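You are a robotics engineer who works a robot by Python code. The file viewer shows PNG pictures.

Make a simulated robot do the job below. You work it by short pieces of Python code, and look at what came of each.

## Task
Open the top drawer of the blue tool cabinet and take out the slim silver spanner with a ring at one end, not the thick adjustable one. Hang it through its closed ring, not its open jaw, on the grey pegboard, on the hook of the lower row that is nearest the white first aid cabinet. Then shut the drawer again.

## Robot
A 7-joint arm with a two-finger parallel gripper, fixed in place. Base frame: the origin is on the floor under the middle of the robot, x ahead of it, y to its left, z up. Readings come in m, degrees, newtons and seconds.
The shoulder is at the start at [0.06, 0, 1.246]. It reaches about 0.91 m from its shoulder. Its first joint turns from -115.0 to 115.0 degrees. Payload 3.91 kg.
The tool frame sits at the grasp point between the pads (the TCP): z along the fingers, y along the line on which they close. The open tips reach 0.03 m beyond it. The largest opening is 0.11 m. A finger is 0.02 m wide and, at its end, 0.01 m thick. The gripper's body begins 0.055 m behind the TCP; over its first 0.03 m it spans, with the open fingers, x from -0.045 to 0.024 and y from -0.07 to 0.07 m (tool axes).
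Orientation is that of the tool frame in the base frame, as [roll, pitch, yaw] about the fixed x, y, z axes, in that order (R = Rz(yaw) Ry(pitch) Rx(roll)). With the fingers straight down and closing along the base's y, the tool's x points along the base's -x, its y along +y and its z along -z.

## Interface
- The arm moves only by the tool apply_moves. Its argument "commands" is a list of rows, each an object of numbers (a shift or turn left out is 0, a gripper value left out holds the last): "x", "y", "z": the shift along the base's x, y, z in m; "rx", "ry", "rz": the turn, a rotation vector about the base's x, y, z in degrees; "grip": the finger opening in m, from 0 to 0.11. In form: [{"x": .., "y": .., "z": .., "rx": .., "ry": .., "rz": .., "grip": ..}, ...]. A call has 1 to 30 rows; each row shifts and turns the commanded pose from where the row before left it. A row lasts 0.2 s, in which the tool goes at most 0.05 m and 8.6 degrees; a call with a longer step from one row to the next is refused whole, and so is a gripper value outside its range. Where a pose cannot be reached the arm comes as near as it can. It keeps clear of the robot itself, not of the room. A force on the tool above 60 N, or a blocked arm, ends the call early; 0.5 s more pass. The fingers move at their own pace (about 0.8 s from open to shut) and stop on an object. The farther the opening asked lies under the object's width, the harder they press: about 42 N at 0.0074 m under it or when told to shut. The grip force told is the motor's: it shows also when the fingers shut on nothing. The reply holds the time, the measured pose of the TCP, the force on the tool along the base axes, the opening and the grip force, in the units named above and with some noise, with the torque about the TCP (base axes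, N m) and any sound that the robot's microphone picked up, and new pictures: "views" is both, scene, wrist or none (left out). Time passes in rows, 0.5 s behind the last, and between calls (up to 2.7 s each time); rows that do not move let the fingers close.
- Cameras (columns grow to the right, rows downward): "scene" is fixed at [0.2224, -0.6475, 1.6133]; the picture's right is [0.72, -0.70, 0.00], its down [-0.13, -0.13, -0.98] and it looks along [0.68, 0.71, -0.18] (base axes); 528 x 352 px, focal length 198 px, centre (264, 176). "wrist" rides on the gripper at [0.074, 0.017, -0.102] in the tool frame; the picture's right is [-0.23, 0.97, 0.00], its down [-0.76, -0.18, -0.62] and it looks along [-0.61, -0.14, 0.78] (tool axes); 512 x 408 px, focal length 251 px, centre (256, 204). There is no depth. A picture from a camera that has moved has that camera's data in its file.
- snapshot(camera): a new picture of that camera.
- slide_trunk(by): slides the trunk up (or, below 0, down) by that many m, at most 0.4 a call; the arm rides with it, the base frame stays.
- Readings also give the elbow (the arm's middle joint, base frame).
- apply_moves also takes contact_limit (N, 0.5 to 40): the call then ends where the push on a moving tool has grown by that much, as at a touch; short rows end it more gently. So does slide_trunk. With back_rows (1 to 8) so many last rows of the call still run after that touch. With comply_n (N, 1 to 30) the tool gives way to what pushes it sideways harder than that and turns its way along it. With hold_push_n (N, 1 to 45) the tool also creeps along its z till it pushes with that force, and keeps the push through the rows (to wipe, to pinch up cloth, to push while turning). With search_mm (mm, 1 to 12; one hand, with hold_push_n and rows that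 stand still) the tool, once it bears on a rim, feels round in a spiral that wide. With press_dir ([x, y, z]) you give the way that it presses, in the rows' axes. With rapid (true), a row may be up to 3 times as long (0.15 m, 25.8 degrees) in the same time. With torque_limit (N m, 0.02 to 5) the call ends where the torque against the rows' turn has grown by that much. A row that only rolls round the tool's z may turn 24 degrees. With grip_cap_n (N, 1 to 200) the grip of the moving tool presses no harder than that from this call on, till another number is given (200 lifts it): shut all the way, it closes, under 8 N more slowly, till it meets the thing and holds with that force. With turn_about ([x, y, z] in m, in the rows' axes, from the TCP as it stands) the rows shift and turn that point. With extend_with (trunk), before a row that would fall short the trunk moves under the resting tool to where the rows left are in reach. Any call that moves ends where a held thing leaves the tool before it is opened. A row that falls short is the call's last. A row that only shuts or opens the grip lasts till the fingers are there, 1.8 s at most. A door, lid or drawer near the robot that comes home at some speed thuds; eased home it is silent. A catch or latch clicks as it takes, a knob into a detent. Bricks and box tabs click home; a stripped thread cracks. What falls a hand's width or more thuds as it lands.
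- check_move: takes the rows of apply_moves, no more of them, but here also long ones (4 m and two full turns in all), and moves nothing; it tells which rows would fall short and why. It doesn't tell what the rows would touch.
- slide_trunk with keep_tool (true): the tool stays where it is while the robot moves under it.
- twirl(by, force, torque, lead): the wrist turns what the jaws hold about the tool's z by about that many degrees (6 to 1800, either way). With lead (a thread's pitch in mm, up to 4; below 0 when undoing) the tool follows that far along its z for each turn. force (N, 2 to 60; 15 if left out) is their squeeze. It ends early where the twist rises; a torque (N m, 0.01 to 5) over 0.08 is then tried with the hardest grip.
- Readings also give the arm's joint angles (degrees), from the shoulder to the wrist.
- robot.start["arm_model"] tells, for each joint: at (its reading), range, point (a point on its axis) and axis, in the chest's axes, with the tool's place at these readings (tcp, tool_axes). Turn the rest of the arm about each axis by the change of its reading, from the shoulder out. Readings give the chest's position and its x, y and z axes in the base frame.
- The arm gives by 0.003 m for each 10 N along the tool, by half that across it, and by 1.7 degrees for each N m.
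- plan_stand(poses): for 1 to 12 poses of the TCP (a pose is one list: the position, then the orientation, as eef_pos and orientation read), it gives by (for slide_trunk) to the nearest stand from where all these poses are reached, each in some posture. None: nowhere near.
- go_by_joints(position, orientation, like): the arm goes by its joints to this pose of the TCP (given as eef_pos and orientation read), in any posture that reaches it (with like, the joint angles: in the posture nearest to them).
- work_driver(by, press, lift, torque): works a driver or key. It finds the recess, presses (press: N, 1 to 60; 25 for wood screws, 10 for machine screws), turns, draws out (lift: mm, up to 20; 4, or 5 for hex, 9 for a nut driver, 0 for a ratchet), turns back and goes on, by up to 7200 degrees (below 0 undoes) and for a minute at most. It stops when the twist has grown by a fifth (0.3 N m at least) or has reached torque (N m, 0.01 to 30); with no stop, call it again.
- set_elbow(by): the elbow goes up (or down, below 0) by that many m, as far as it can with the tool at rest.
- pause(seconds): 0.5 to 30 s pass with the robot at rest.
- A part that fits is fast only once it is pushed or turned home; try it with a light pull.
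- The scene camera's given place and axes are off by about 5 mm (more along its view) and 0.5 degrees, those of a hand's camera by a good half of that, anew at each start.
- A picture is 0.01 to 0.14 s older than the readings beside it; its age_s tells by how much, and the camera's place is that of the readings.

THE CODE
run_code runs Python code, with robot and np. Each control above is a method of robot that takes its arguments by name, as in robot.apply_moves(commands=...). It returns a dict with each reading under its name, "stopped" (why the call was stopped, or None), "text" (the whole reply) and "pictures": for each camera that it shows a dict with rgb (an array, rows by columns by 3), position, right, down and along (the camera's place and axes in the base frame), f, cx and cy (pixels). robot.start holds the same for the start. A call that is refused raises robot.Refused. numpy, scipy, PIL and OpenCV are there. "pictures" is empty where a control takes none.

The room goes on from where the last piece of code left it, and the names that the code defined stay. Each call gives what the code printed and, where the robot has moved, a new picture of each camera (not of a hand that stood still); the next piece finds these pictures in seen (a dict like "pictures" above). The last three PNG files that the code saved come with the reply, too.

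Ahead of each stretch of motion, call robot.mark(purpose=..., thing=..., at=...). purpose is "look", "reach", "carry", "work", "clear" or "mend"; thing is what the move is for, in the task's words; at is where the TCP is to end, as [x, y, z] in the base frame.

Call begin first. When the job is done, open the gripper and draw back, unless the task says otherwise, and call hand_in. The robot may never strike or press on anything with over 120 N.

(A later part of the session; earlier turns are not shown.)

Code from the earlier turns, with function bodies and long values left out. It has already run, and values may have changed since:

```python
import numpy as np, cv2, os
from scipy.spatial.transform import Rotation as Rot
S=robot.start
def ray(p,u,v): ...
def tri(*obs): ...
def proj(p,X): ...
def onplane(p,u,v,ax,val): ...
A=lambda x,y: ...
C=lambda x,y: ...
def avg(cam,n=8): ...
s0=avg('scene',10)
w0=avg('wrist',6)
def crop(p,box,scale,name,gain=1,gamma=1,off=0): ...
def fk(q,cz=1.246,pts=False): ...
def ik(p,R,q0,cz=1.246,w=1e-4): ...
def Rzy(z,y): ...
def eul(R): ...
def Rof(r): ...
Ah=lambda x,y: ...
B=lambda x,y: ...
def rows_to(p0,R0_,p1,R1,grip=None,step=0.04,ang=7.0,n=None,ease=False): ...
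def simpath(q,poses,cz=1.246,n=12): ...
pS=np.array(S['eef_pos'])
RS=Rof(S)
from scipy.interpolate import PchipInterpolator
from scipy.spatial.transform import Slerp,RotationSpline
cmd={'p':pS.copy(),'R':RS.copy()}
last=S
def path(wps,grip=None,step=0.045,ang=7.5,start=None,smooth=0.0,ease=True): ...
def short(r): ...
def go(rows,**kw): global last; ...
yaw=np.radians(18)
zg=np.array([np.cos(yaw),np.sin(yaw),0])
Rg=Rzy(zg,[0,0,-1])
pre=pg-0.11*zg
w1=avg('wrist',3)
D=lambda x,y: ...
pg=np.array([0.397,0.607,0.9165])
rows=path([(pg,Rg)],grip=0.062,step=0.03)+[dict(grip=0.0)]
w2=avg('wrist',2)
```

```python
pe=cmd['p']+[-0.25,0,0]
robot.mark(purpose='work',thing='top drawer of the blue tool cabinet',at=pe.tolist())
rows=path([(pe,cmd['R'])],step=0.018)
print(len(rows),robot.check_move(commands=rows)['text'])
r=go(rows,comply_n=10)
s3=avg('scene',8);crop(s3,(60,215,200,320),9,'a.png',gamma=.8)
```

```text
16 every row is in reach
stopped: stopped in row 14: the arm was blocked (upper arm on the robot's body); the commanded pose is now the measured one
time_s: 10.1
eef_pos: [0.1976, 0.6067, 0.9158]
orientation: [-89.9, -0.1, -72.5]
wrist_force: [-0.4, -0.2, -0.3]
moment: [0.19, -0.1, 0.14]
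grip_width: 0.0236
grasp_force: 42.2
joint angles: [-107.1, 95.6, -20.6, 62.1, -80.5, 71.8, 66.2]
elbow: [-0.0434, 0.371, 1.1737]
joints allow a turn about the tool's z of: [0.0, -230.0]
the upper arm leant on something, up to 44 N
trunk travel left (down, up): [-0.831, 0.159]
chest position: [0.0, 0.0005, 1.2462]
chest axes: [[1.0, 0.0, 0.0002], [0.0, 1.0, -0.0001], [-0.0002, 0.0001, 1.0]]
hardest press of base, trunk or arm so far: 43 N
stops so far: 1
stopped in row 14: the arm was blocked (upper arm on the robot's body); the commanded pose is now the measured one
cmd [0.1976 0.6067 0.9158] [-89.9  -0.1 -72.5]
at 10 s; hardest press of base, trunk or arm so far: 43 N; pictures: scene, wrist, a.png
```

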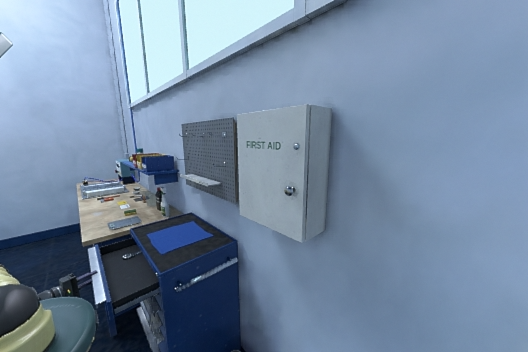

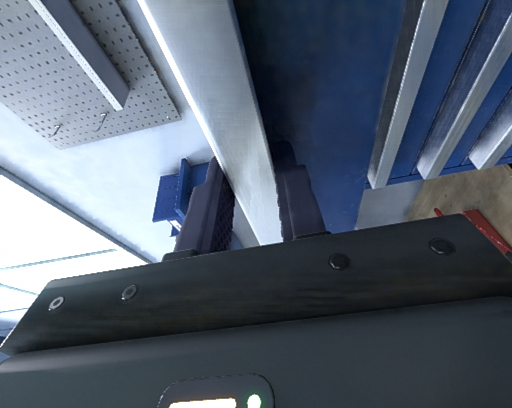

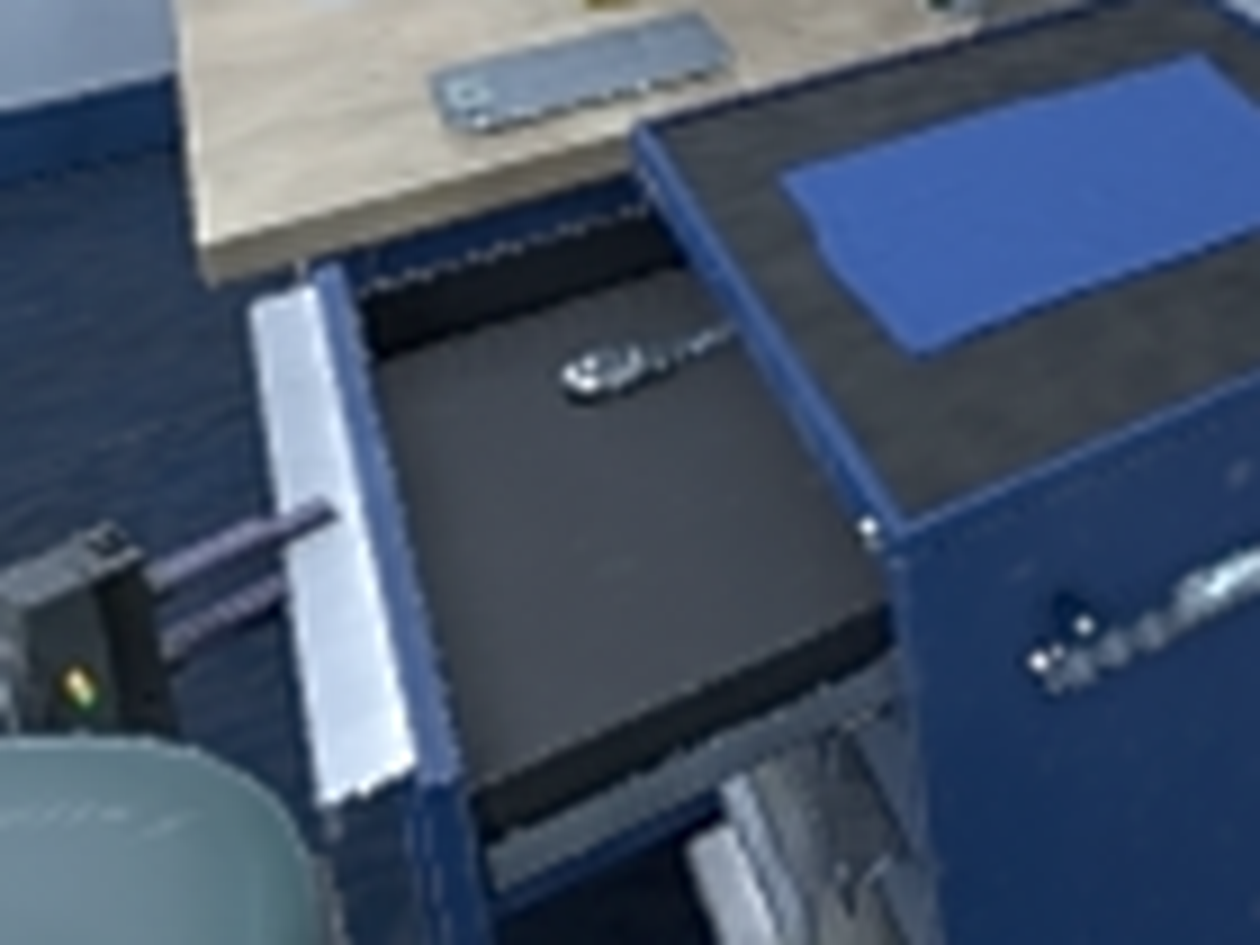

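```python
E=lambda x,y:(60+x/9,215+y/9)
print('disc',[onplane(w0,*uv,2,1.14) for uv in[(145,0),(135,25),(120,42),(70,57),(30,50),(0,32)]])
print('far wall top/bottom',onplane(s3,*E(500,245),1,0.95),onplane(s3,*E(500,320),1,0.95))
print('near wall top',onplane(s3,*E(680,690),1,0.34),onplane(s3,*E(680,750),1,0.34),onplane(s3,*E(680,800),1,0.34))
for z in(0.87,0.89):
    print(z,'adj head',onplane(s3,*E(590,378),2,z),'adj',onplane(s3,*E(735,328),2,z),'floor near limit',onplane(s3,*E(680,690),2,z),'far',onplane(s3,*E(500,320),2,z))
print('handle',onplane(s3,*E(325,805),2,0.928),onplane(s3,*E(252,305),2,0.928),'finger',proj(s3,cmd['p']+0.03*zg+[0,0,0.018]),E(330,510))
for d in(0.04,0.08,0.12,0.16):
    print(d,robot.check_move(commands=path([(cmd['p']+[-d,0,0],cmd['R'])],step=0.02))['text'])
print(fk(np.array(last['joint angles']),1.2462,True))
```

```text
disc [array([0.1542, 0.1717, 1.14  ]), array([0.1809, 0.138 , 1.14  ]), array([0.1973, 0.0988, 1.14  ]), array([ 0.1973, -0.0048,  1.14  ]), array([ 0.1709, -0.0685,  1.14  ]), array([ 0.1359, -0.0988,  1.14  ])]
far wall top/bottom [0.3621 0.95   0.9267] [0.3556 0.95   0.8674]
near wall top [0.3546 0.34   0.9245] [0.3512 0.34   0.8914] [0.3484 0.34   0.8636]
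0.87 adj head [0.3889 0.8069 0.87  ] adj [0.4802 0.8083 0.87  ] floor near limit [0.365  0.4182 0.87  ] far [0.3551 0.9445 0.87  ]
0.89 adj head [0.3844 0.7677 0.89  ] adj [0.4732 0.7691 0.89  ] floor near limit [0.3612 0.3895 0.89  ] far [0.3515 0.9017 0.89  ]
handle [0.2171 0.3678 0.928 ] [0.2216 0.9664 0.928 ] finger [ 93.5757 274.0835] (96.66666666666666, 271.6666666666667)
0.04 every row is in reach
0.08 every row is in reach
0.12 every row is in reach
0.16 every row is in reach
[[ 0.0599 -0.0001  1.1464]
 [ 0.0599 -0.0001  1.2464]
 [ 0.0258  0.1108  1.2351]
 [-0.0401  0.3701  1.1736]
 [-0.0379  0.4471  1.1002]
 [ 0.0012  0.5444  0.9161]
 [ 0.0679  0.5656  0.9162]]
at 10 s; hardest press of base, trunk or arm so far: 43 N; pictures: scene, wrist
```

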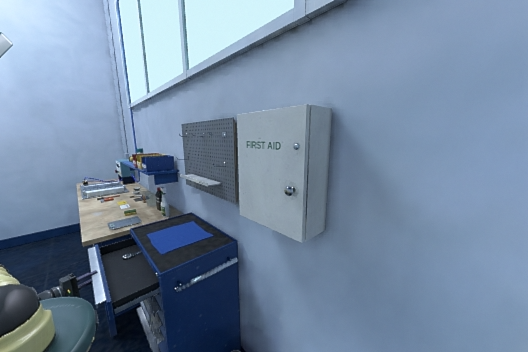

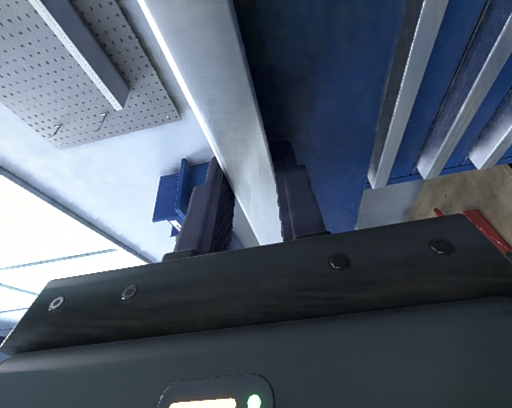

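```python
robot.mark(purpose='mend',thing='top drawer of the blue tool cabinet (elbow clear of the body for the pull)',at=cmd['p'].tolist())
r=robot.set_elbow(by=0.03);last=r;short(r)
for d in(0.08,0.12,0.16,0.2):
    print(d,robot.check_move(commands=path([(cmd['p']+[-d,0,0],cmd['R'])],step=0.02))['text'])
```

```text
stopped: None
time_s: 10.8
eef_pos: [0.1973, 0.6067, 0.9158]
orientation: [-89.7, -0.1, -72.5]
wrist_force: [-0.3, -0.9, 2.3]
moment: [0.05, -0.1, 0.03]
grip_width: 0.0236
grasp_force: 42.2
joint angles: [-104.1, 94.9, -14.7, 61.8, -86.2, 75.8, 66.5]
elbow: [-0.0263, 0.3745, 1.1764]
out of reach, approached as far as the arm can: row 1
the upper arm leant on something, up to 33 N
trunk travel left (down, up): [-0.831, 0.159]
chest position: [-0.0003, 0.0, 1.2473]
chest axes: [[1.0, 0.0, -0.0001], [0.0, 1.0, 0.0001], [0.0001, -0.0001, 1.0]]
hardest press of base, trunk or arm so far: 43 N
stops so far: 1
0.08 every row is in reach
0.12 every row is in reach
0.16 every row is in reach
0.2 would fall short: row 10, 11, 12 (row 10: the arm would meet the robot's body; short by 0.007 m and 0.0 degrees; the last pose is in reach with the trunk moved by -0.15 m; with extend_with the robot looks for a place from which the rows are in reach)
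at 11 s; hardest press of base, trunk or arm so far: 43 N; pictures: scene, wrist
```

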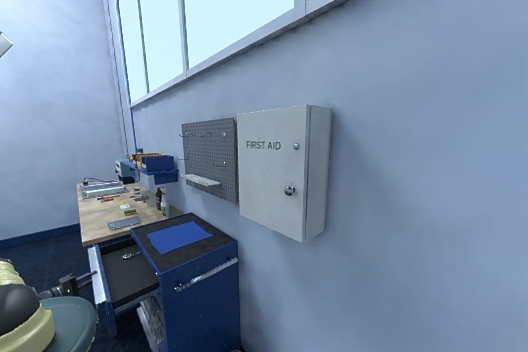

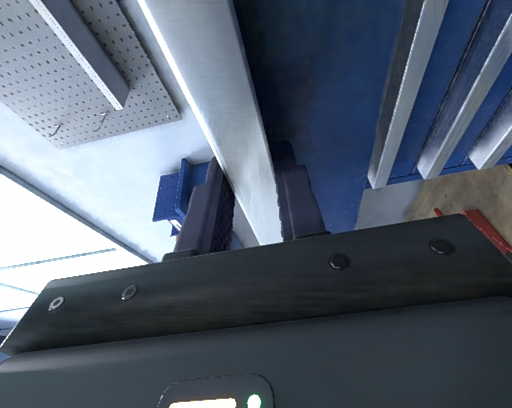

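```python
robot.mark(purpose='mend',thing='top drawer of the blue tool cabinet (lower stand for the pull)',at=cmd['p'].tolist())
r=robot.slide_trunk(by=-0.14,keep_tool=True);last=r;short(r)
for d in(0.08,0.12,0.16,0.2):
    print(d,robot.check_move(commands=path([(cmd['p']+[-d,0,0],cmd['R'])],step=0.02))['text'])
```

```text
stopped: None
time_s: 12.4
eef_pos: [0.1973, 0.6066, 0.9158]
orientation: [-90.0, 0.0, -72.2]
wrist_force: [-2.4, 1.3, -0.4]
moment: [-0.05, 0.01, 0.03]
grip_width: 0.0237
grasp_force: 42.0
joint angles: [-105.5, 83.3, -15.5, 74.8, -88.1, 74.3, 68.1]
elbow: [-0.0319, 0.3776, 1.1817]
out of reach, approached as far as the arm can: row 1
trunk travel left (down, up): [-0.755, 0.235]
chest position: [0.0001, 0.0005, 1.1707]
chest axes: [[1.0, 0.0, 0.0001], [0.0, 1.0, -0.0003], [-0.0001, 0.0003, 1.0]]
hardest press of base, trunk or arm so far: 43 N
stops so far: 1
0.08 every row is in reach
0.12 every row is in reach
0.16 every row is in reach
0.2 every row is in reach
at 12 s; hardest press of base, trunk or arm so far: 43 N; pictures: scene, wrist
```

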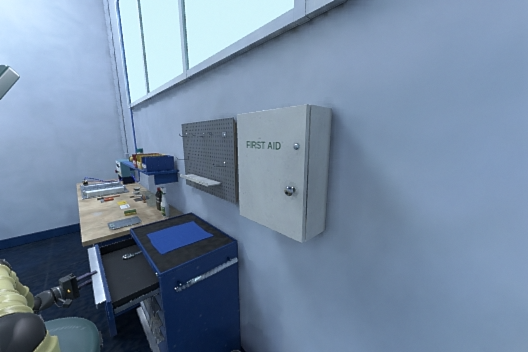

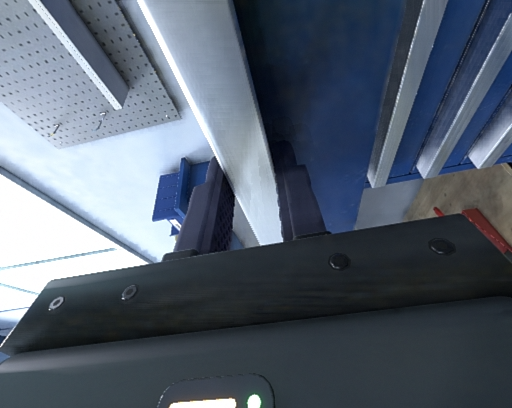

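```python
cmd['p']=np.array(last['eef_pos']);cmd['R']=Rof(last)
pe=cmd['p']+[-0.13,0,0]
robot.mark(purpose='work',thing='top drawer of the blue tool cabinet',at=pe.tolist())
rows=path([(pe,cmd['R'])],step=0.01,ease=False)
r=go(rows,contact_limit=15)
s4=avg('scene',8);crop(s4,(40,215,180,335),9,'a.png',gamma=.8)
```

```text
stopped: None
time_s: 18.1
eef_pos: [0.0683, 0.6062, 0.9157]
orientation: [-89.8, -0.2, -72.6]
wrist_force: [3.3, -0.3, 1.1]
moment: [-0.03, -0.08, -0.09]
grip_width: 0.0237
grasp_force: 42.1
joint angles: [-104.4, 84.8, 8.7, 66.0, -96.2, 96.7, 60.1]
elbow: [-0.0444, 0.3764, 1.1667]
joints allow a turn about the tool's z of: [110.0, -20.0]
trunk travel left (down, up): [-0.755, 0.235]
chest position: [-0.0, -0.0011, 1.1676]
chest axes: [[1.0, 0.0, -0.0003], [0.0, 1.0, -0.0002], [0.0003, 0.0002, 1.0]]
hardest press of base, trunk or arm so far: 43 N
stops so far: 1
cmd [0.0673 0.6066 0.9158] [-90.    0.  -72.2]
at 18 s; hardest press of base, trunk or arm so far: 43 N; pictures: scene, wrist, a.png
```

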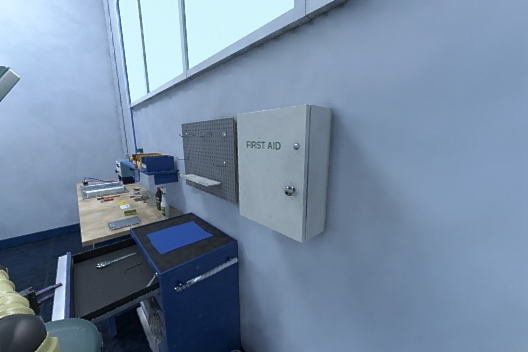

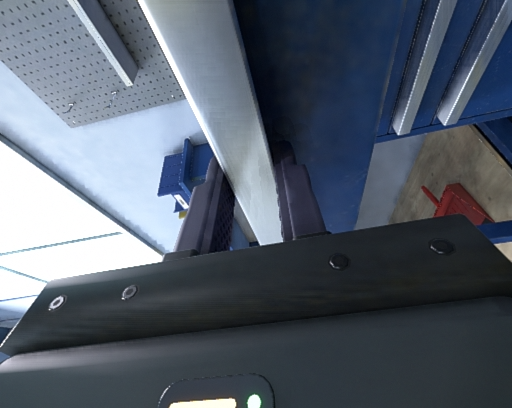

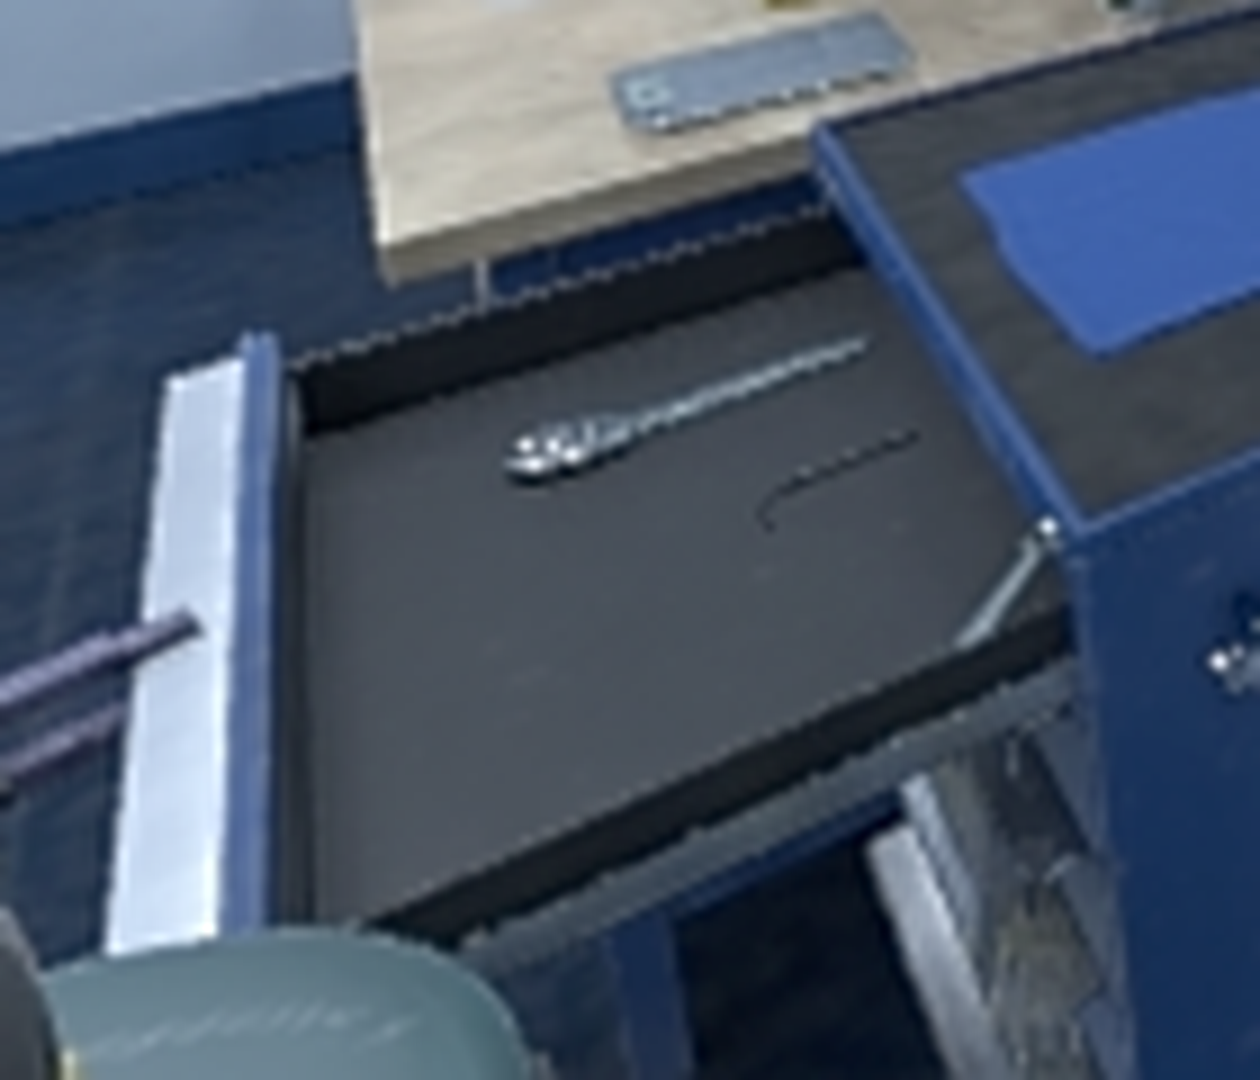

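```python
F=lambda x,y:(40+x/9,215+y/9)
for uv in[(960,645),(1038,548),(520,460),(865,343),(915,435)]:print(uv,onplane(s4,*F(*uv),2,0.872))
for d in(0.04,0.06,0.08,0.10,0.12):
    print(d,robot.check_move(commands=path([(cmd['p']+[-d,0,0],cmd['R'])],step=0.01,ease=False))['text'])
```

```text
(960, 645) [0.4136 0.4151 0.872 ]
(1038, 548) [0.4707 0.4736 0.872 ]
(520, 460) [0.2507 0.8066 0.872 ]
(865, 343) [0.4478 0.8072 0.872 ]
(915, 435) [0.4457 0.6553 0.872 ]
0.04 every row is in reach
0.06 every row is in reach
0.08 every row is in reach
0.1 would fall short: row 11 (row 11: the arm would meet the robot's body; short by 0.008 m and 0.0 degrees; no clear posture reaches the last pose from here; it does with the tool turned by [-9.0, 29.0, 0.0] degrees about the base axes; with extend_with the robot looks for a place from which the rows are in reach)
0.12 would fall short: row 11, 12, 13 (row 11: the arm would meet the robot's body; short by 0.009 m and 0.0 degrees; no clear posture reaches the last pose from here; with extend_with the robot looks for a place from which the rows are in reach)
at 18 s; hardest press of base, trunk or arm so far: 43 N; pictures: scene, wrist
```

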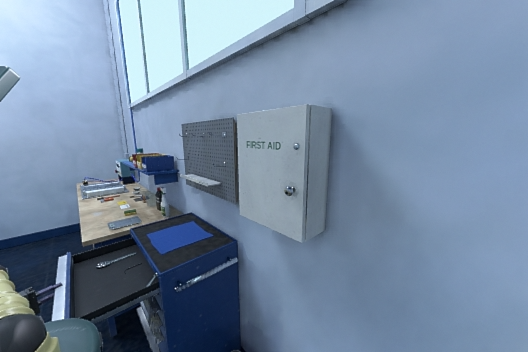

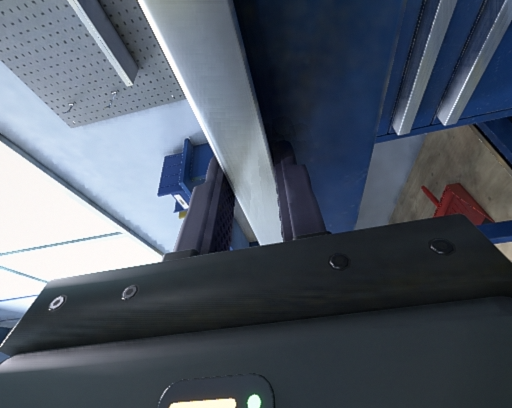

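```python
pe=cmd['p']+[-0.075,0,0]
robot.mark(purpose='work',thing='top drawer of the blue tool cabinet',at=pe.tolist())
rows=path([(pe,cmd['R'])],step=0.005,ease=False)
r=go(rows,contact_limit=10)
s5=avg('scene',8);crop(s5,(40,215,180,335),9,'a.png',gamma=.8)
```

```text
stopped: stopped in row 12: the force on the tool changed by as much as was asked; the commanded pose now lies on the row's line, as far along as the tool got
time_s: 21.0
eef_pos: [0.022, 0.6074, 0.9162]
orientation: [-89.8, -0.2, -72.6]
wrist_force: [4.9, -0.1, 0.0]
moment: [-0.01, -0.11, -0.2]
grip_width: 0.0237
grasp_force: 42.3
joint angles: [-102.5, 87.9, 22.2, 60.7, -105.7, 106.7, 55.3]
elbow: [-0.0365, 0.3772, 1.1424]
joints allow a turn about the tool's z of: [120.0, -20.0]
trunk travel left (down, up): [-0.753, 0.237]
chest position: [0.0012, -0.001, 1.1653]
chest axes: [[1.0, 0.0, -0.0006], [0.0, 1.0, -0.0001], [0.0006, 0.0001, 1.0]]
hardest press of base, trunk or arm so far: 43 N
stops so far: 1
stopped in row 12: the force on the tool changed by as much as was asked; the commanded pose now lies on the row's line, as far along as the tool got
cmd [0.022  0.6074 0.9162] [-89.8  -0.2 -72.6]
at 21 s; hardest press of base, trunk or arm so far: 43 N; pictures: scene, wrist, a.png
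```

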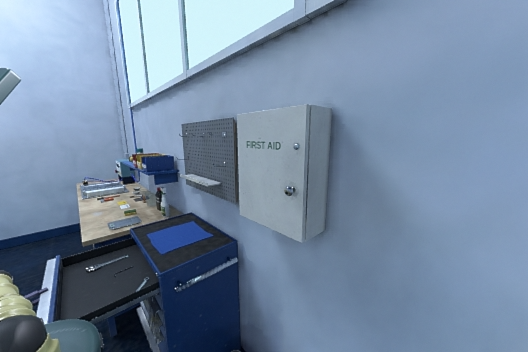

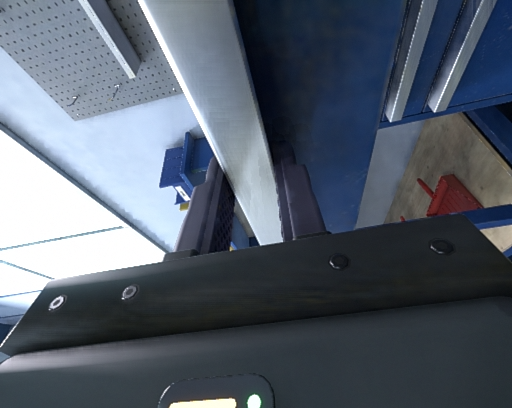

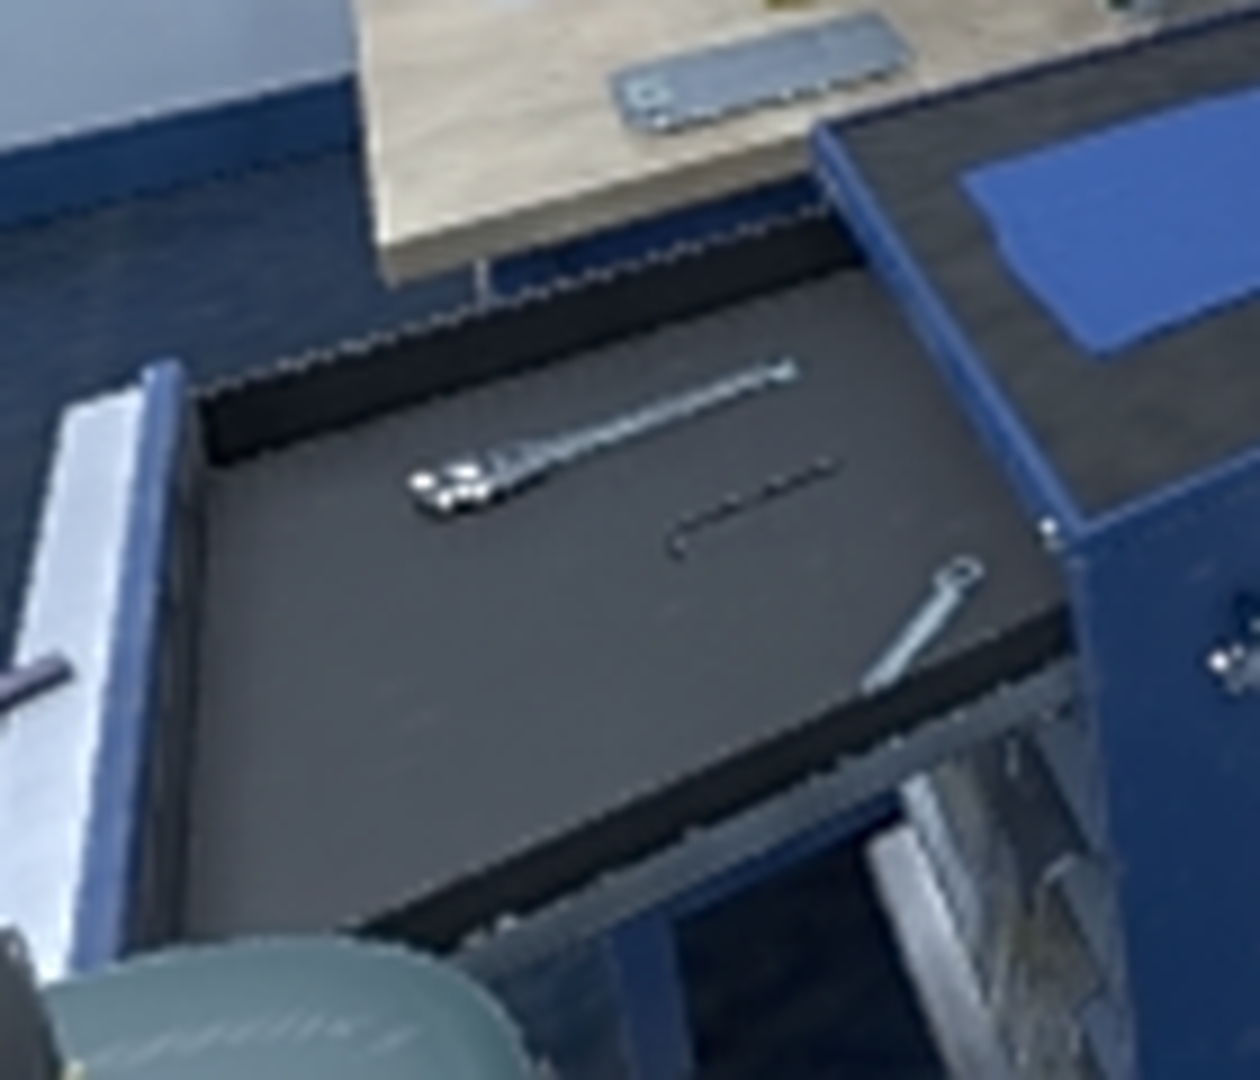

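```python
for uv in[(958,572),(875,685)]:print(uv,onplane(s5,*F(*uv),2,0.872))
def Rdown(az,lean=0):
    a=np.radians(az);x=np.array([np.cos(a),np.sin(a),0]);l=np.radians(lean)
    z=np.array([0,0,-1.])*np.cos(l)+x*np.sin(l);y=np.cross([0,0,-1.],x)
    return Rzy(z,y)
def Rhang(yaw,pitch=0):
    a=np.radians(yaw);b=np.radians(pitch);z=np.array([np.cos(a)*np.cos(b),np.sin(a)*np.cos(b),np.sin(b)])
    return Rzy(z,[np.sin(a),-np.cos(a),0])
q=np.array(last['joint angles']);cz=last['chest position'][2]
p0=cmd['p'];
Rb=Rzy([np.cos(np.radians(22)),np.sin(np.radians(22)),0],[0,0,-1])
wps=[(p0+[-0.038,-0.015,0.0],Rb),([-0.005,0.58,1.0],Rot.from_rotvec([-.1,.25,0]).as_matrix()@Rb),([0.18,0.52,1.07],Rdown(-20,15)),([0.36,0.43,1.04],Rdown(47,0))]
for o in simpath(q,wps+[([0.36,0.42,0.9],Rdown(47))],cz):print(*o)
rows=path(wps,grip=0.06);print(len(rows));print(robot.check_move(commands=rows)['text'])
rows2=rows+[dict(z=-0.14,y=-0.01)];print(robot.check_move(commands=rows2[:30])['text'])
```

```text
(958, 572) [0.4295 0.4838 0.872 ]
(875, 685) [0.3715 0.4138 0.872 ]
[-103.   88.   28.   65. -111.  111.   57.] 0.0 [-0.05  0.38  1.15]
[ -94.   72.   38.   84. -104.  106.   57.] 0.0 [0.01 0.38 1.26]
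[-47.  59.  66.  90. -65.  82. -35.] 0.0 [0.27 0.27 1.35]
[ -13.   74.   84.   95.  -74.   83. -120.] 0.0 [0.42 0.12 1.27]
[ -14.   85.   74.   98.  -87.   74. -117.] 0.0 [0.43 0.13 1.19]
26
every row is in reach
every row is in reach
at 21 s; hardest press of base, trunk or arm so far: 43 N; pictures: scene, wrist
```

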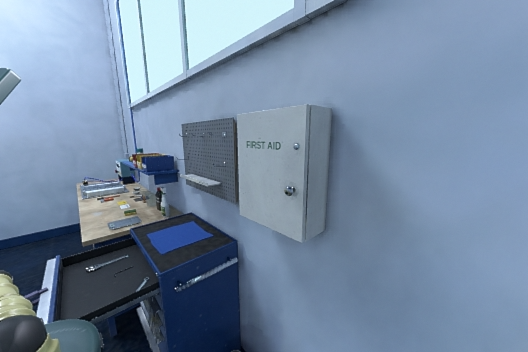

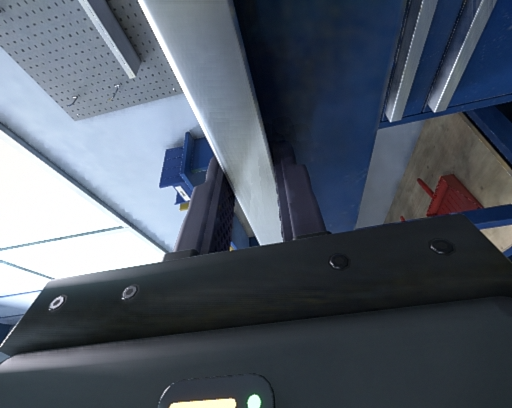

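```python
def handpts(g):
    P=[]
    for s in(1,-1):
        for x in(-.01,.01):
            for z,t in((.03,.01),(.01,.012),(0,.018),(-.055,.02)):
                P+=[[x,s*g/2,z],[x,s*(g/2+t),z]]
    for x in np.linspace(-.045,.024,4):
        for y in np.linspace(-.07,.07,8):
            for z in(-.055,-.085,-.12):P.append([x,y,z])
    for dx in(-.025,0,.025):
        for dy in(-.025,.025):
            for dz in(-.03,.015):P.append([.074+dx,.017+dy,-.102+dz])
    return np.array(P)
def boxd(P,lo,hi):
    d=np.maximum(np.array(lo)-P,P-np.array(hi));return (np.linalg.norm(np.maximum(d,0),axis=1)+np.minimum(d.max(1),0)).min()
def boxes(op):
    return {'cab':([.438,.305,0],[.9,.99,.976]),'handle':([.402-op,.354,.904],[.438-op,.93,.93]),'front':([.436-op,.33,.85],[.456-op,.96,.952]),
     'nearwall':([.44-op,.33,.85],[.45,.345,.927]),'aid':([.80,-.28,1.2],[.95,.2,1.75])}
def clear(rows,g,op,start=None):
    p,R=(cmd['p'].copy(),cmd['R'].copy()) if start is None else start;out=[]
    for w in rows:
        p=p+np.array([w.get(k,0) for k in 'xyz']);R=Rot.from_rotvec([w.get(k,0) for k in('rx','ry','rz')],degrees=True).as_matrix()@R
        g=w.get('grip',g);P=p+handpts(g)@R.T
        d={k:boxd(P,*b) for k,b in boxes(op).items()};k=min(d,key=d.get);out.append((k,round(float(d[k]),3)))
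    return out
view=np.array([0.372,0.432,1.03])
r1=path([(p0+[-0.042,-0.015,0.004],Rb)],grip=0.058,step=0.02,ease=False)
wps=[(p0+[-0.044,-0.016,0.004],Rb),([-0.015,0.58,1.01],Rot.from_rotvec([-.1,.25,0]).as_matrix()@Rb),([0.18,0.52,1.07],Rdown(-20,15)),(view,Rdown(48,0))]
rows=path(wps,ang=8.0)
# slow the first part: out from the lip
for i,w in enumerate(rows):w['grip']=0.058 if i<10 else 0.04
rows=[dict(grip=0.058)]+rows
print(len(rows),clear(rows,0.058,0.376));print(robot.check_move(commands=rows)['text'])
print([(w.get('x'),w.get('z')) for w in rows[:7]])
```

```text
26 [('front', 0.006), ('handle', 0.016), ('handle', 0.02), ('handle', 0.018), ('handle', 0.03), ('handle', 0.044), ('handle', 0.052), ('front', 0.052), ('front', 0.051), ('front', 0.053), ('front', 0.057), ('front', 0.068), ('front', 0.077), ('front', 0.09), ('front', 0.106), ('front', 0.122), ('front', 0.139), ('front', 0.158), ('nearwall', 0.162), ('nearwall', 0.152), ('nearwall', 0.142), ('cab', 0.12), ('cab', 0.095), ('cab', 0.07), ('cab', 0.053), ('cab', 0.044)]
every row is in reach
[(None, None), (-0.014526, 0.00028), (-0.028333, 0.002891), (0.00045, 0.03383), (0.003218, 0.043237), (0.005746, 0.020206), (0.009614, 0.010621)]
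at 21 s; hardest press of base, trunk or arm so far: 43 N; pictures: scene, wrist
```

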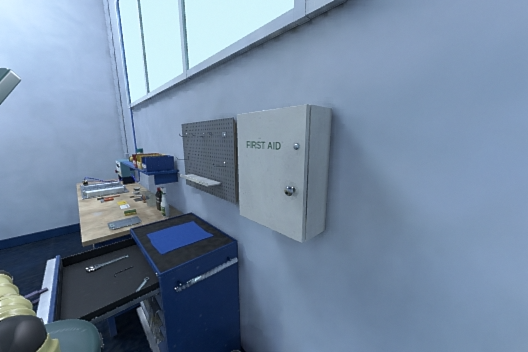

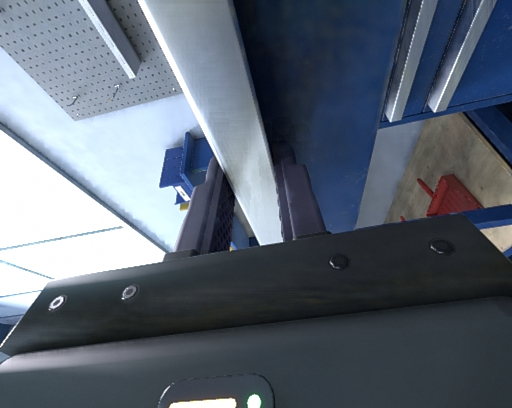

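```python
pb=p0+[-0.044,-0.016,0.006]
robot.mark(purpose='clear',thing='handle of the top drawer',at=pb.tolist())
r=go([dict(grip=0.058)]+path([(pb,Rb)],grip=0.058,step=0.025))
if r['stopped'] is None:
    rows=path(wps[1:],ang=8.0)
    for i,w in enumerate(rows):w['grip']=0.058 if i<9 else 0.04
    ck=robot.check_move(commands=rows)['text'];print(len(rows),ck,min(c[1] for c in clear(rows,0.058,0.376)))
    if ck.startswith('every'):
        robot.mark(purpose='reach',thing='slim silver spanner with a ring',at=[0.355,0.41,0.90])
        r=go(rows)
        w3=avg('wrist',4);crop(w3,(0,0,512,408),2.5,'a.png')
```

```text
stopped: None
time_s: 23.3
eef_pos: [-0.0236, 0.5897, 0.9217]
orientation: [-90.1, 0.4, -67.6]
wrist_force: [0.2, 0.0, 0.8]
moment: [-0.01, -0.01, -0.01]
grip_width: 0.0579
grasp_force: 0.0
joint angles: [-103.3, 86.0, 28.6, 67.3, -110.3, 111.4, 57.5]
elbow: [-0.0465, 0.373, 1.1497]
joints allow a turn about the tool's z of: [110.0, 0.0]
trunk travel left (down, up): [-0.749, 0.241]
chest position: [-0.0003, 0.0016, 1.1574]
chest axes: [[1.0, 0.0, -0.0001], [0.0, 1.0, -0.0002], [0.0001, 0.0002, 1.0]]
hardest press of base, trunk or arm so far: 43 N
stops so far: 1
cmd [-0.022   0.5914  0.9222] [-90.  -0. -68.]
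24 every row is in reach 0.017
stopped: None
time_s: 28.6
eef_pos: [0.3718, 0.4298, 1.0292]
orientation: [179.9, 0.3, 47.6]
wrist_force: [0.2, -0.6, -0.4]
moment: [-0.01, 0.0, 0.04]
grip_width: 0.0397
grasp_force: 0.0
joint angles: [-14.3, 68.4, 76.0, 93.8, -68.6, 75.8, -124.9]
elbow: [0.4016, 0.1254, 1.2998]
joints allow a turn about the tool's z of: [360.0, -50.0]
trunk travel left (down, up): [-0.75, 0.24]
chest position: [0.0009, 0.0, 1.1653]
chest axes: [[1.0, 0.0, -0.0002], [0.0, 1.0, -0.0002], [0.0002, 0.0002, 1.0]]
hardest press of base, trunk or arm so far: 43 N
stops so far: 1
cmd [0.372 0.432 1.03 ] [-180.   -0.   48.]
at 29 s; hardest press of base, trunk or arm so far: 43 N; pictures: scene, wrist, a.png
```

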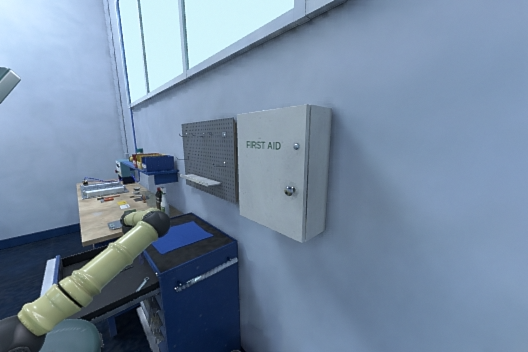

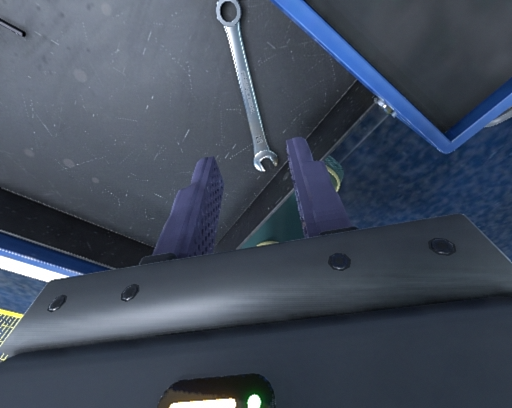

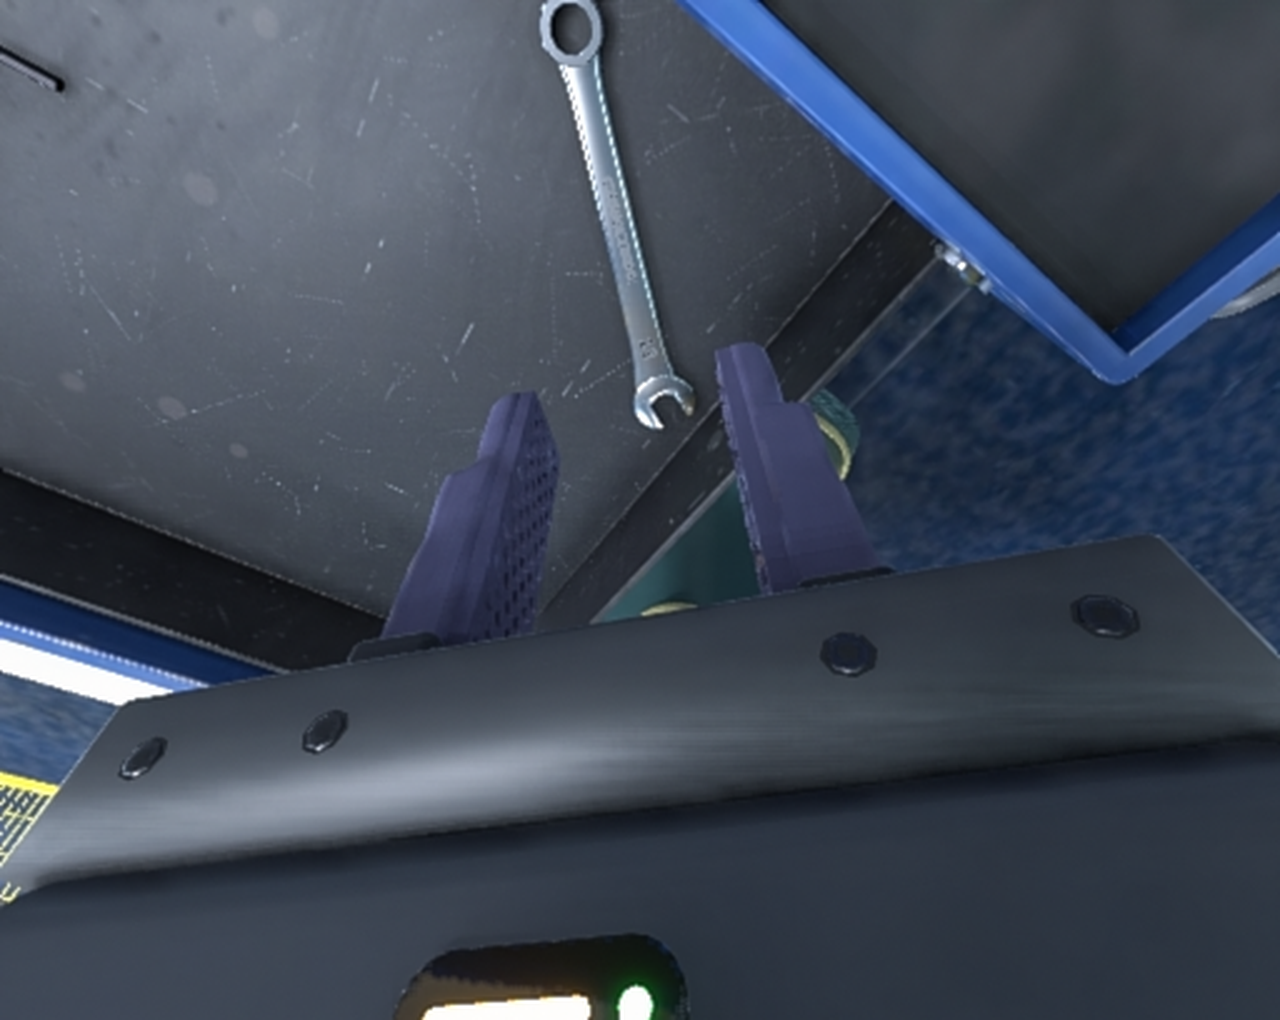

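```python
r3=robot.snapshot(camera='wrist');print(r3['text'])
crop(w3,(180,0,330,260),5,'a.png')
for z in(0.862,0.872):
    ring=onplane(w3,*D(572,30),2,z);a_=onplane(w3,*D(581,80),2,z);b_=onplane(w3,*D(650,365),2,z);jaw=onplane(w3,*D(668,425),2,z)
    print(z,ring,a_,b_,jaw,'len',np.linalg.norm(ring-jaw),'az',np.degrees(np.arctan2(*(a_-b_)[[1,0]])),'hole',np.linalg.norm(onplane(w3,*D(551,30),2,z)-onplane(w3,*D(592,30),2,z)),'w',np.linalg.norm(onplane(w3,*D(598,215),2,z)-onplane(w3,*D(632,207),2,z)))
print('cab edge',[onplane(w3,*D(*uv),2,0.974) for uv in[(680,3),(1115,383)]])
print('lock',[onplane(w3,*D(*uv),2,0.96) for uv in[(940,255),(985,292)]])
print('wall foot',[onplane(w3,*D(*uv),1,0.345) for uv in[(890,203),(545,607)]],'wall top',[onplane(w3,*D(*uv),1,0.345) for uv in[(935,258),(590,622)]])
print('front foot',[onplane(w3,*D(*uv),0,0.08) for uv in[(3,468),(380,615)]])
print(tri((w3,*D(572,30)),(s5,*F(958,572))),tri((w3,*D(1120,380)),(w0,200+245/4,458/4)))
def toolcam(p,r):
    R=Rof(r);return dict(position=R.T@(p['position']-np.array(r['eef_pos'])),right=R.T@p['right'],down=R.T@p['down'],along=R.T@p['along'],f=p['f'],cx=p['cx'],cy=p['cy'])
tc=toolcam(r3['pictures']['wrist'],r3);print(tc)
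for s in(1,-1):
    print(s,[(proj(tc,[x,s*0.02,0.03])-[180,0])*5 for x in(.01,-.01)])
```

```text
taken
0.862 [0.4157 0.4886 0.862 ] [0.4054 0.4788 0.862 ] [0.3296 0.3956 0.862 ] [0.3083 0.3697 0.862 ] len 0.16028006971448347 az 47.66512340191797 hole 0.01400099043563808 w 0.013942346358772296
0.872 [0.4164 0.4881 0.872 ] [0.4064 0.4786 0.872 ] [0.3334 0.3985 0.872 ] [0.3129 0.3736 0.872 ] len 0.15433937031809786 az 47.66512340191797 hole 0.013482050834613669 w 0.013425580370678454
cab edge [array([0.4387, 0.467 , 0.974 ]), array([0.4413, 0.3183, 0.974 ])]
lock [array([0.4365, 0.3786, 0.96  ]), array([0.4371, 0.3604, 0.96  ])]
wall foot [array([0.4408, 0.345 , 0.8339]), array([0.1329, 0.345 , 0.8377])] wall top [array([0.4359, 0.345 , 0.8979]), array([0.1986, 0.345 , 0.8986])]
front foot [array([0.08  , 0.646 , 0.8532]), array([0.08  , 0.4372, 0.8525])]
(array([0.423 , 0.4865, 0.8718]), [0.0068, 0.0068]) (array([0.4428, 0.3077, 0.9632]), [0.0004, 0.0004])
Traceback (most recent call last):
  File "code19", line 14, in <module>
    tc=toolcam(r3['pictures']['wrist'],r3);print(tc)
  File "code19", line 13, in toolcam
    R=Rof(r);return dict(position=R.T@(p['position']-np.array(r['eef_pos'])),right=R.T@p['right'],down=R.T@p['down'],along=R.T@p['along'],f=p['f'],cx=p['cx'],cy=p['cy'])
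  File "code4", line 23, in Rof
    def Rof(r):return Rot.from_euler('xyz',r['orientation'],degrees=True).as_matrix()
                                           ~^^^^^^^^^^^^^^^
KeyError: 'orientation'
at 29 s; hardest press of base, trunk or arm so far: 43 N; pictures: a.png
```

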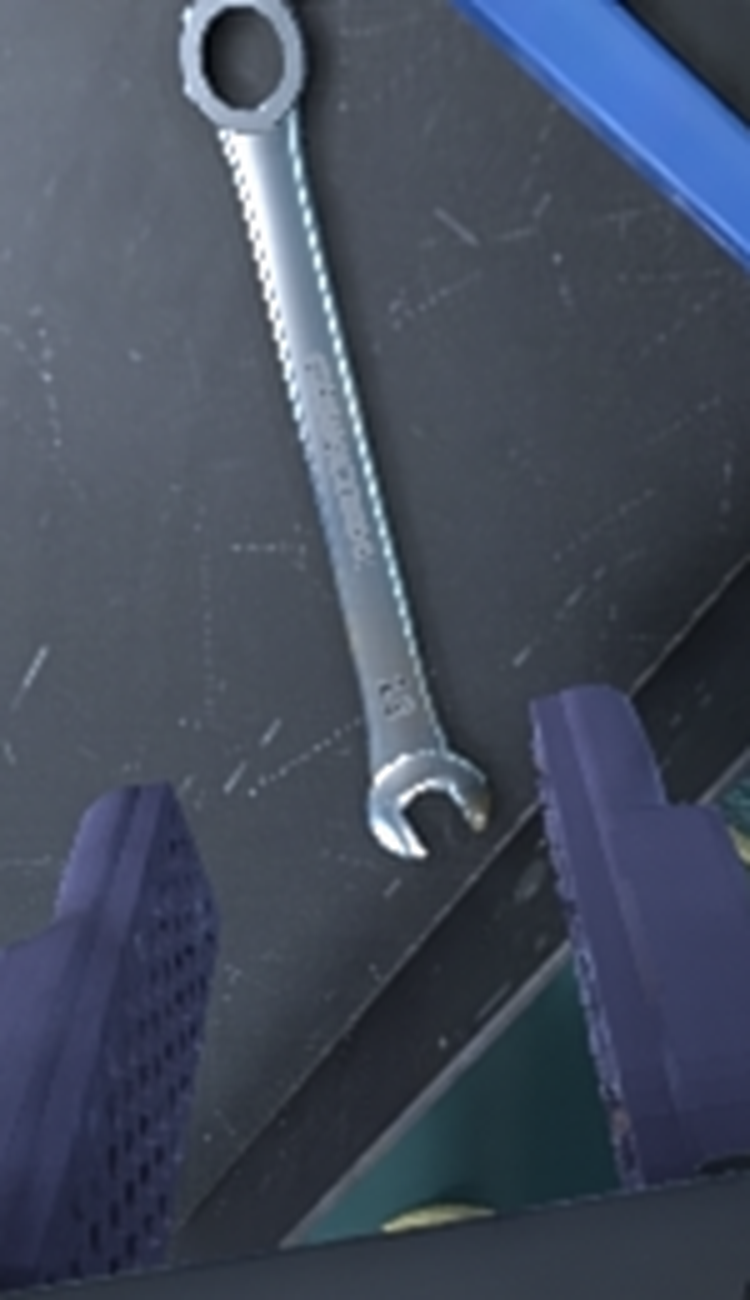

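```python
tc=toolcam(w0,S);print(tc)
for s in(1,-1):
    print(s,[(proj(tc,[x,s*0.01985,0.03])-[180,0])*5 for x in(.01,-.01)])
    print(' g .11',[(proj(tc,[x,s*0.055,0.03])) for x in(.01,-.01)],' g.062',proj(tc,[.01,s*.031,.03])*2.5)
print('body corners',[onplane(tc,*uv,0,0.024) for uv in[(48,282),(462,215),(0,350),(512,264)]])
ring=onplane(w3,*D(572,30),2,0.866);ax=np.array([np.cos(np.radians(47.7)),np.sin(np.radians(47.7)),0])
for lean in(0,8,10,12):
  for d in(0.064,0.068,0.072):
    Rp=Rdown(47.7,lean);tip=ring-d*ax;tip[2]=0.86+0.01*np.sin(np.radians(lean));p=tip-0.03*Rp[:,2]
    P=p+handpts(0.04)@Rp.T
    print(lean,d,round(boxd(P,*boxes(.376)['cab']),4),proj(tc,Rp.T@(ring-p)))
```

```text
{'position': array([ 0.0716,  0.0164, -0.1028]), 'right': array([-0.2293,  0.9734,  0.0005]), 'down': array([-0.7597, -0.1786, -0.6253]), 'along': array([-0.6086, -0.1438,  0.7804]), 'f': 251.0, 'cx': 256.0, 'cy': 204.0}
1 [array([536.3564, 690.8723]), array([561.5709, 841.895 ])]
 g .11 [array([351.7885, 124.0952]), array([351.6886, 156.4929])]  g.062 [768.0723 334.548 ]
-1 [array([198.8073, 764.5336]), array([249.035 , 904.4614])]
 g .11 [array([164.2379, 165.0233]), array([178.1051, 191.2425])]  g.062 [504.3448 392.0998]
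body corners [array([ 0.024 , -0.0567, -0.0602]), array([ 0.024 ,  0.0535, -0.0596]), array([ 0.024 , -0.0558, -0.0786]), array([ 0.024 ,  0.0539, -0.0735])]
0 0.064 -0.0028 [222.3784  36.6988]
0 0.068 -0.0001 [219.363   25.3936]
0 0.072 0.001 [216.2024  13.5437]
8 0.064 0.0053 [224.7581  34.2567]
8 0.068 0.008 [222.1722  23.7387]
8 0.072 0.0107 [219.4935  12.8429]
10 0.064 0.0073 [225.4658  34.3487]
10 0.068 0.01 [222.9871  24.0686]
10 0.072 0.0127 [220.4267  13.4493]
12 0.064 0.0094 [226.2092  34.691 ]
12 0.068 0.0121 [223.8368  24.6599]
12 0.072 0.0148 [221.3928  14.3263]
at 29 s; hardest press of base, trunk or arm so far: 43 N; pictures: none, as the robot has not moved
```

```python
dcam=np.array([0.0015,0.0018,0.0])
def fix(p):
    Rc=np.c_[p['right'],p['down'],p['along']];Rt=np.c_[tc['right'],tc['down'],tc['along']]
    R=Rc@np.linalg.inv(Rt);q=dict(p);q['position']=p['position']+R@dcam;q['R']=R;q['tcp']=p['position']-R@tc['position'];return q
W3=fix(w3);print(W3['tcp'],eul(W3['R']))
ring=onplane(W3,*D(572,30),2,0.866);a_=onplane(W3,180+262/5,160/5,2,0.865);b_=onplane(W3,180+400/5,720/5,2,0.865)
az=np.degrees(np.arctan2(*(a_-b_)[[1,0]]));ax=(a_-b_)/np.linalg.norm(a_-b_);print(ring,a_,b_,az)
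lean=6;Rp=Rdown(az,lean)
tip=a_+ax*((ring-a_)@ax-0.066);tip[2]=0.86
pk=tip-0.03*Rp[:,2];ph=pk+[0,0,0.036];print(pk)
rows=path([(ph,Rp)],grip=0.032,step=0.025)
print(clear(rows,0.04,.376),robot.check_move(commands=rows)['text'])
robot.mark(purpose='reach',thing='slim silver spanner with a ring',at=pk.tolist())
r=go(rows)
w4=avg('wrist',4);crop(w4,(0,0,512,408),2.5,'a.png');crop(w4,(180,0,330,260),5,'b.png')
```

```text
[0.3734 0.4311 1.029 ] [179.8746  -0.0075  47.7513]
[0.4183 0.4883 0.866 ] [0.408  0.4786 0.865 ] [0.3351 0.3978 0.865 ] 47.94866359300125
[0.3711 0.4378 0.8898]
[('cab', 0.043), ('cab', 0.04), ('cab', 0.037), ('cab', 0.035), ('cab', 0.028), ('cab', 0.014), ('cab', 0.008)] every row is in reach
stopped: None
time_s: 30.3
eef_pos: [0.3692, 0.4376, 0.9249]
orientation: [179.9, -5.8, 47.7]
wrist_force: [0.7, -0.5, 0.1]
moment: [-0.01, -0.03, 0.01]
grip_width: 0.0317
grasp_force: 0.1
joint angles: [-15.8, 75.9, 68.0, 98.6, -83.8, 64.1, -116.1]
elbow: [0.4157, 0.1368, 1.2453]
joints allow a turn about the tool's z of: [360.0, -50.0]
trunk travel left (down, up): [-0.75, 0.24]
chest position: [0.0008, 0.0, 1.1652]
chest axes: [[1.0, 0.0, 0.0], [0.0, 1.0, -0.0002], [0.0, 0.0002, 1.0]]
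hardest press of base, trunk or arm so far: 43 N
stops so far: 1
cmd [0.3711 0.4378 0.9258] [180.      -6.      47.9487]
at 30 s; hardest press of base, trunk or arm so far: 43 N; pictures: scene, wrist, a.png, b.png
```

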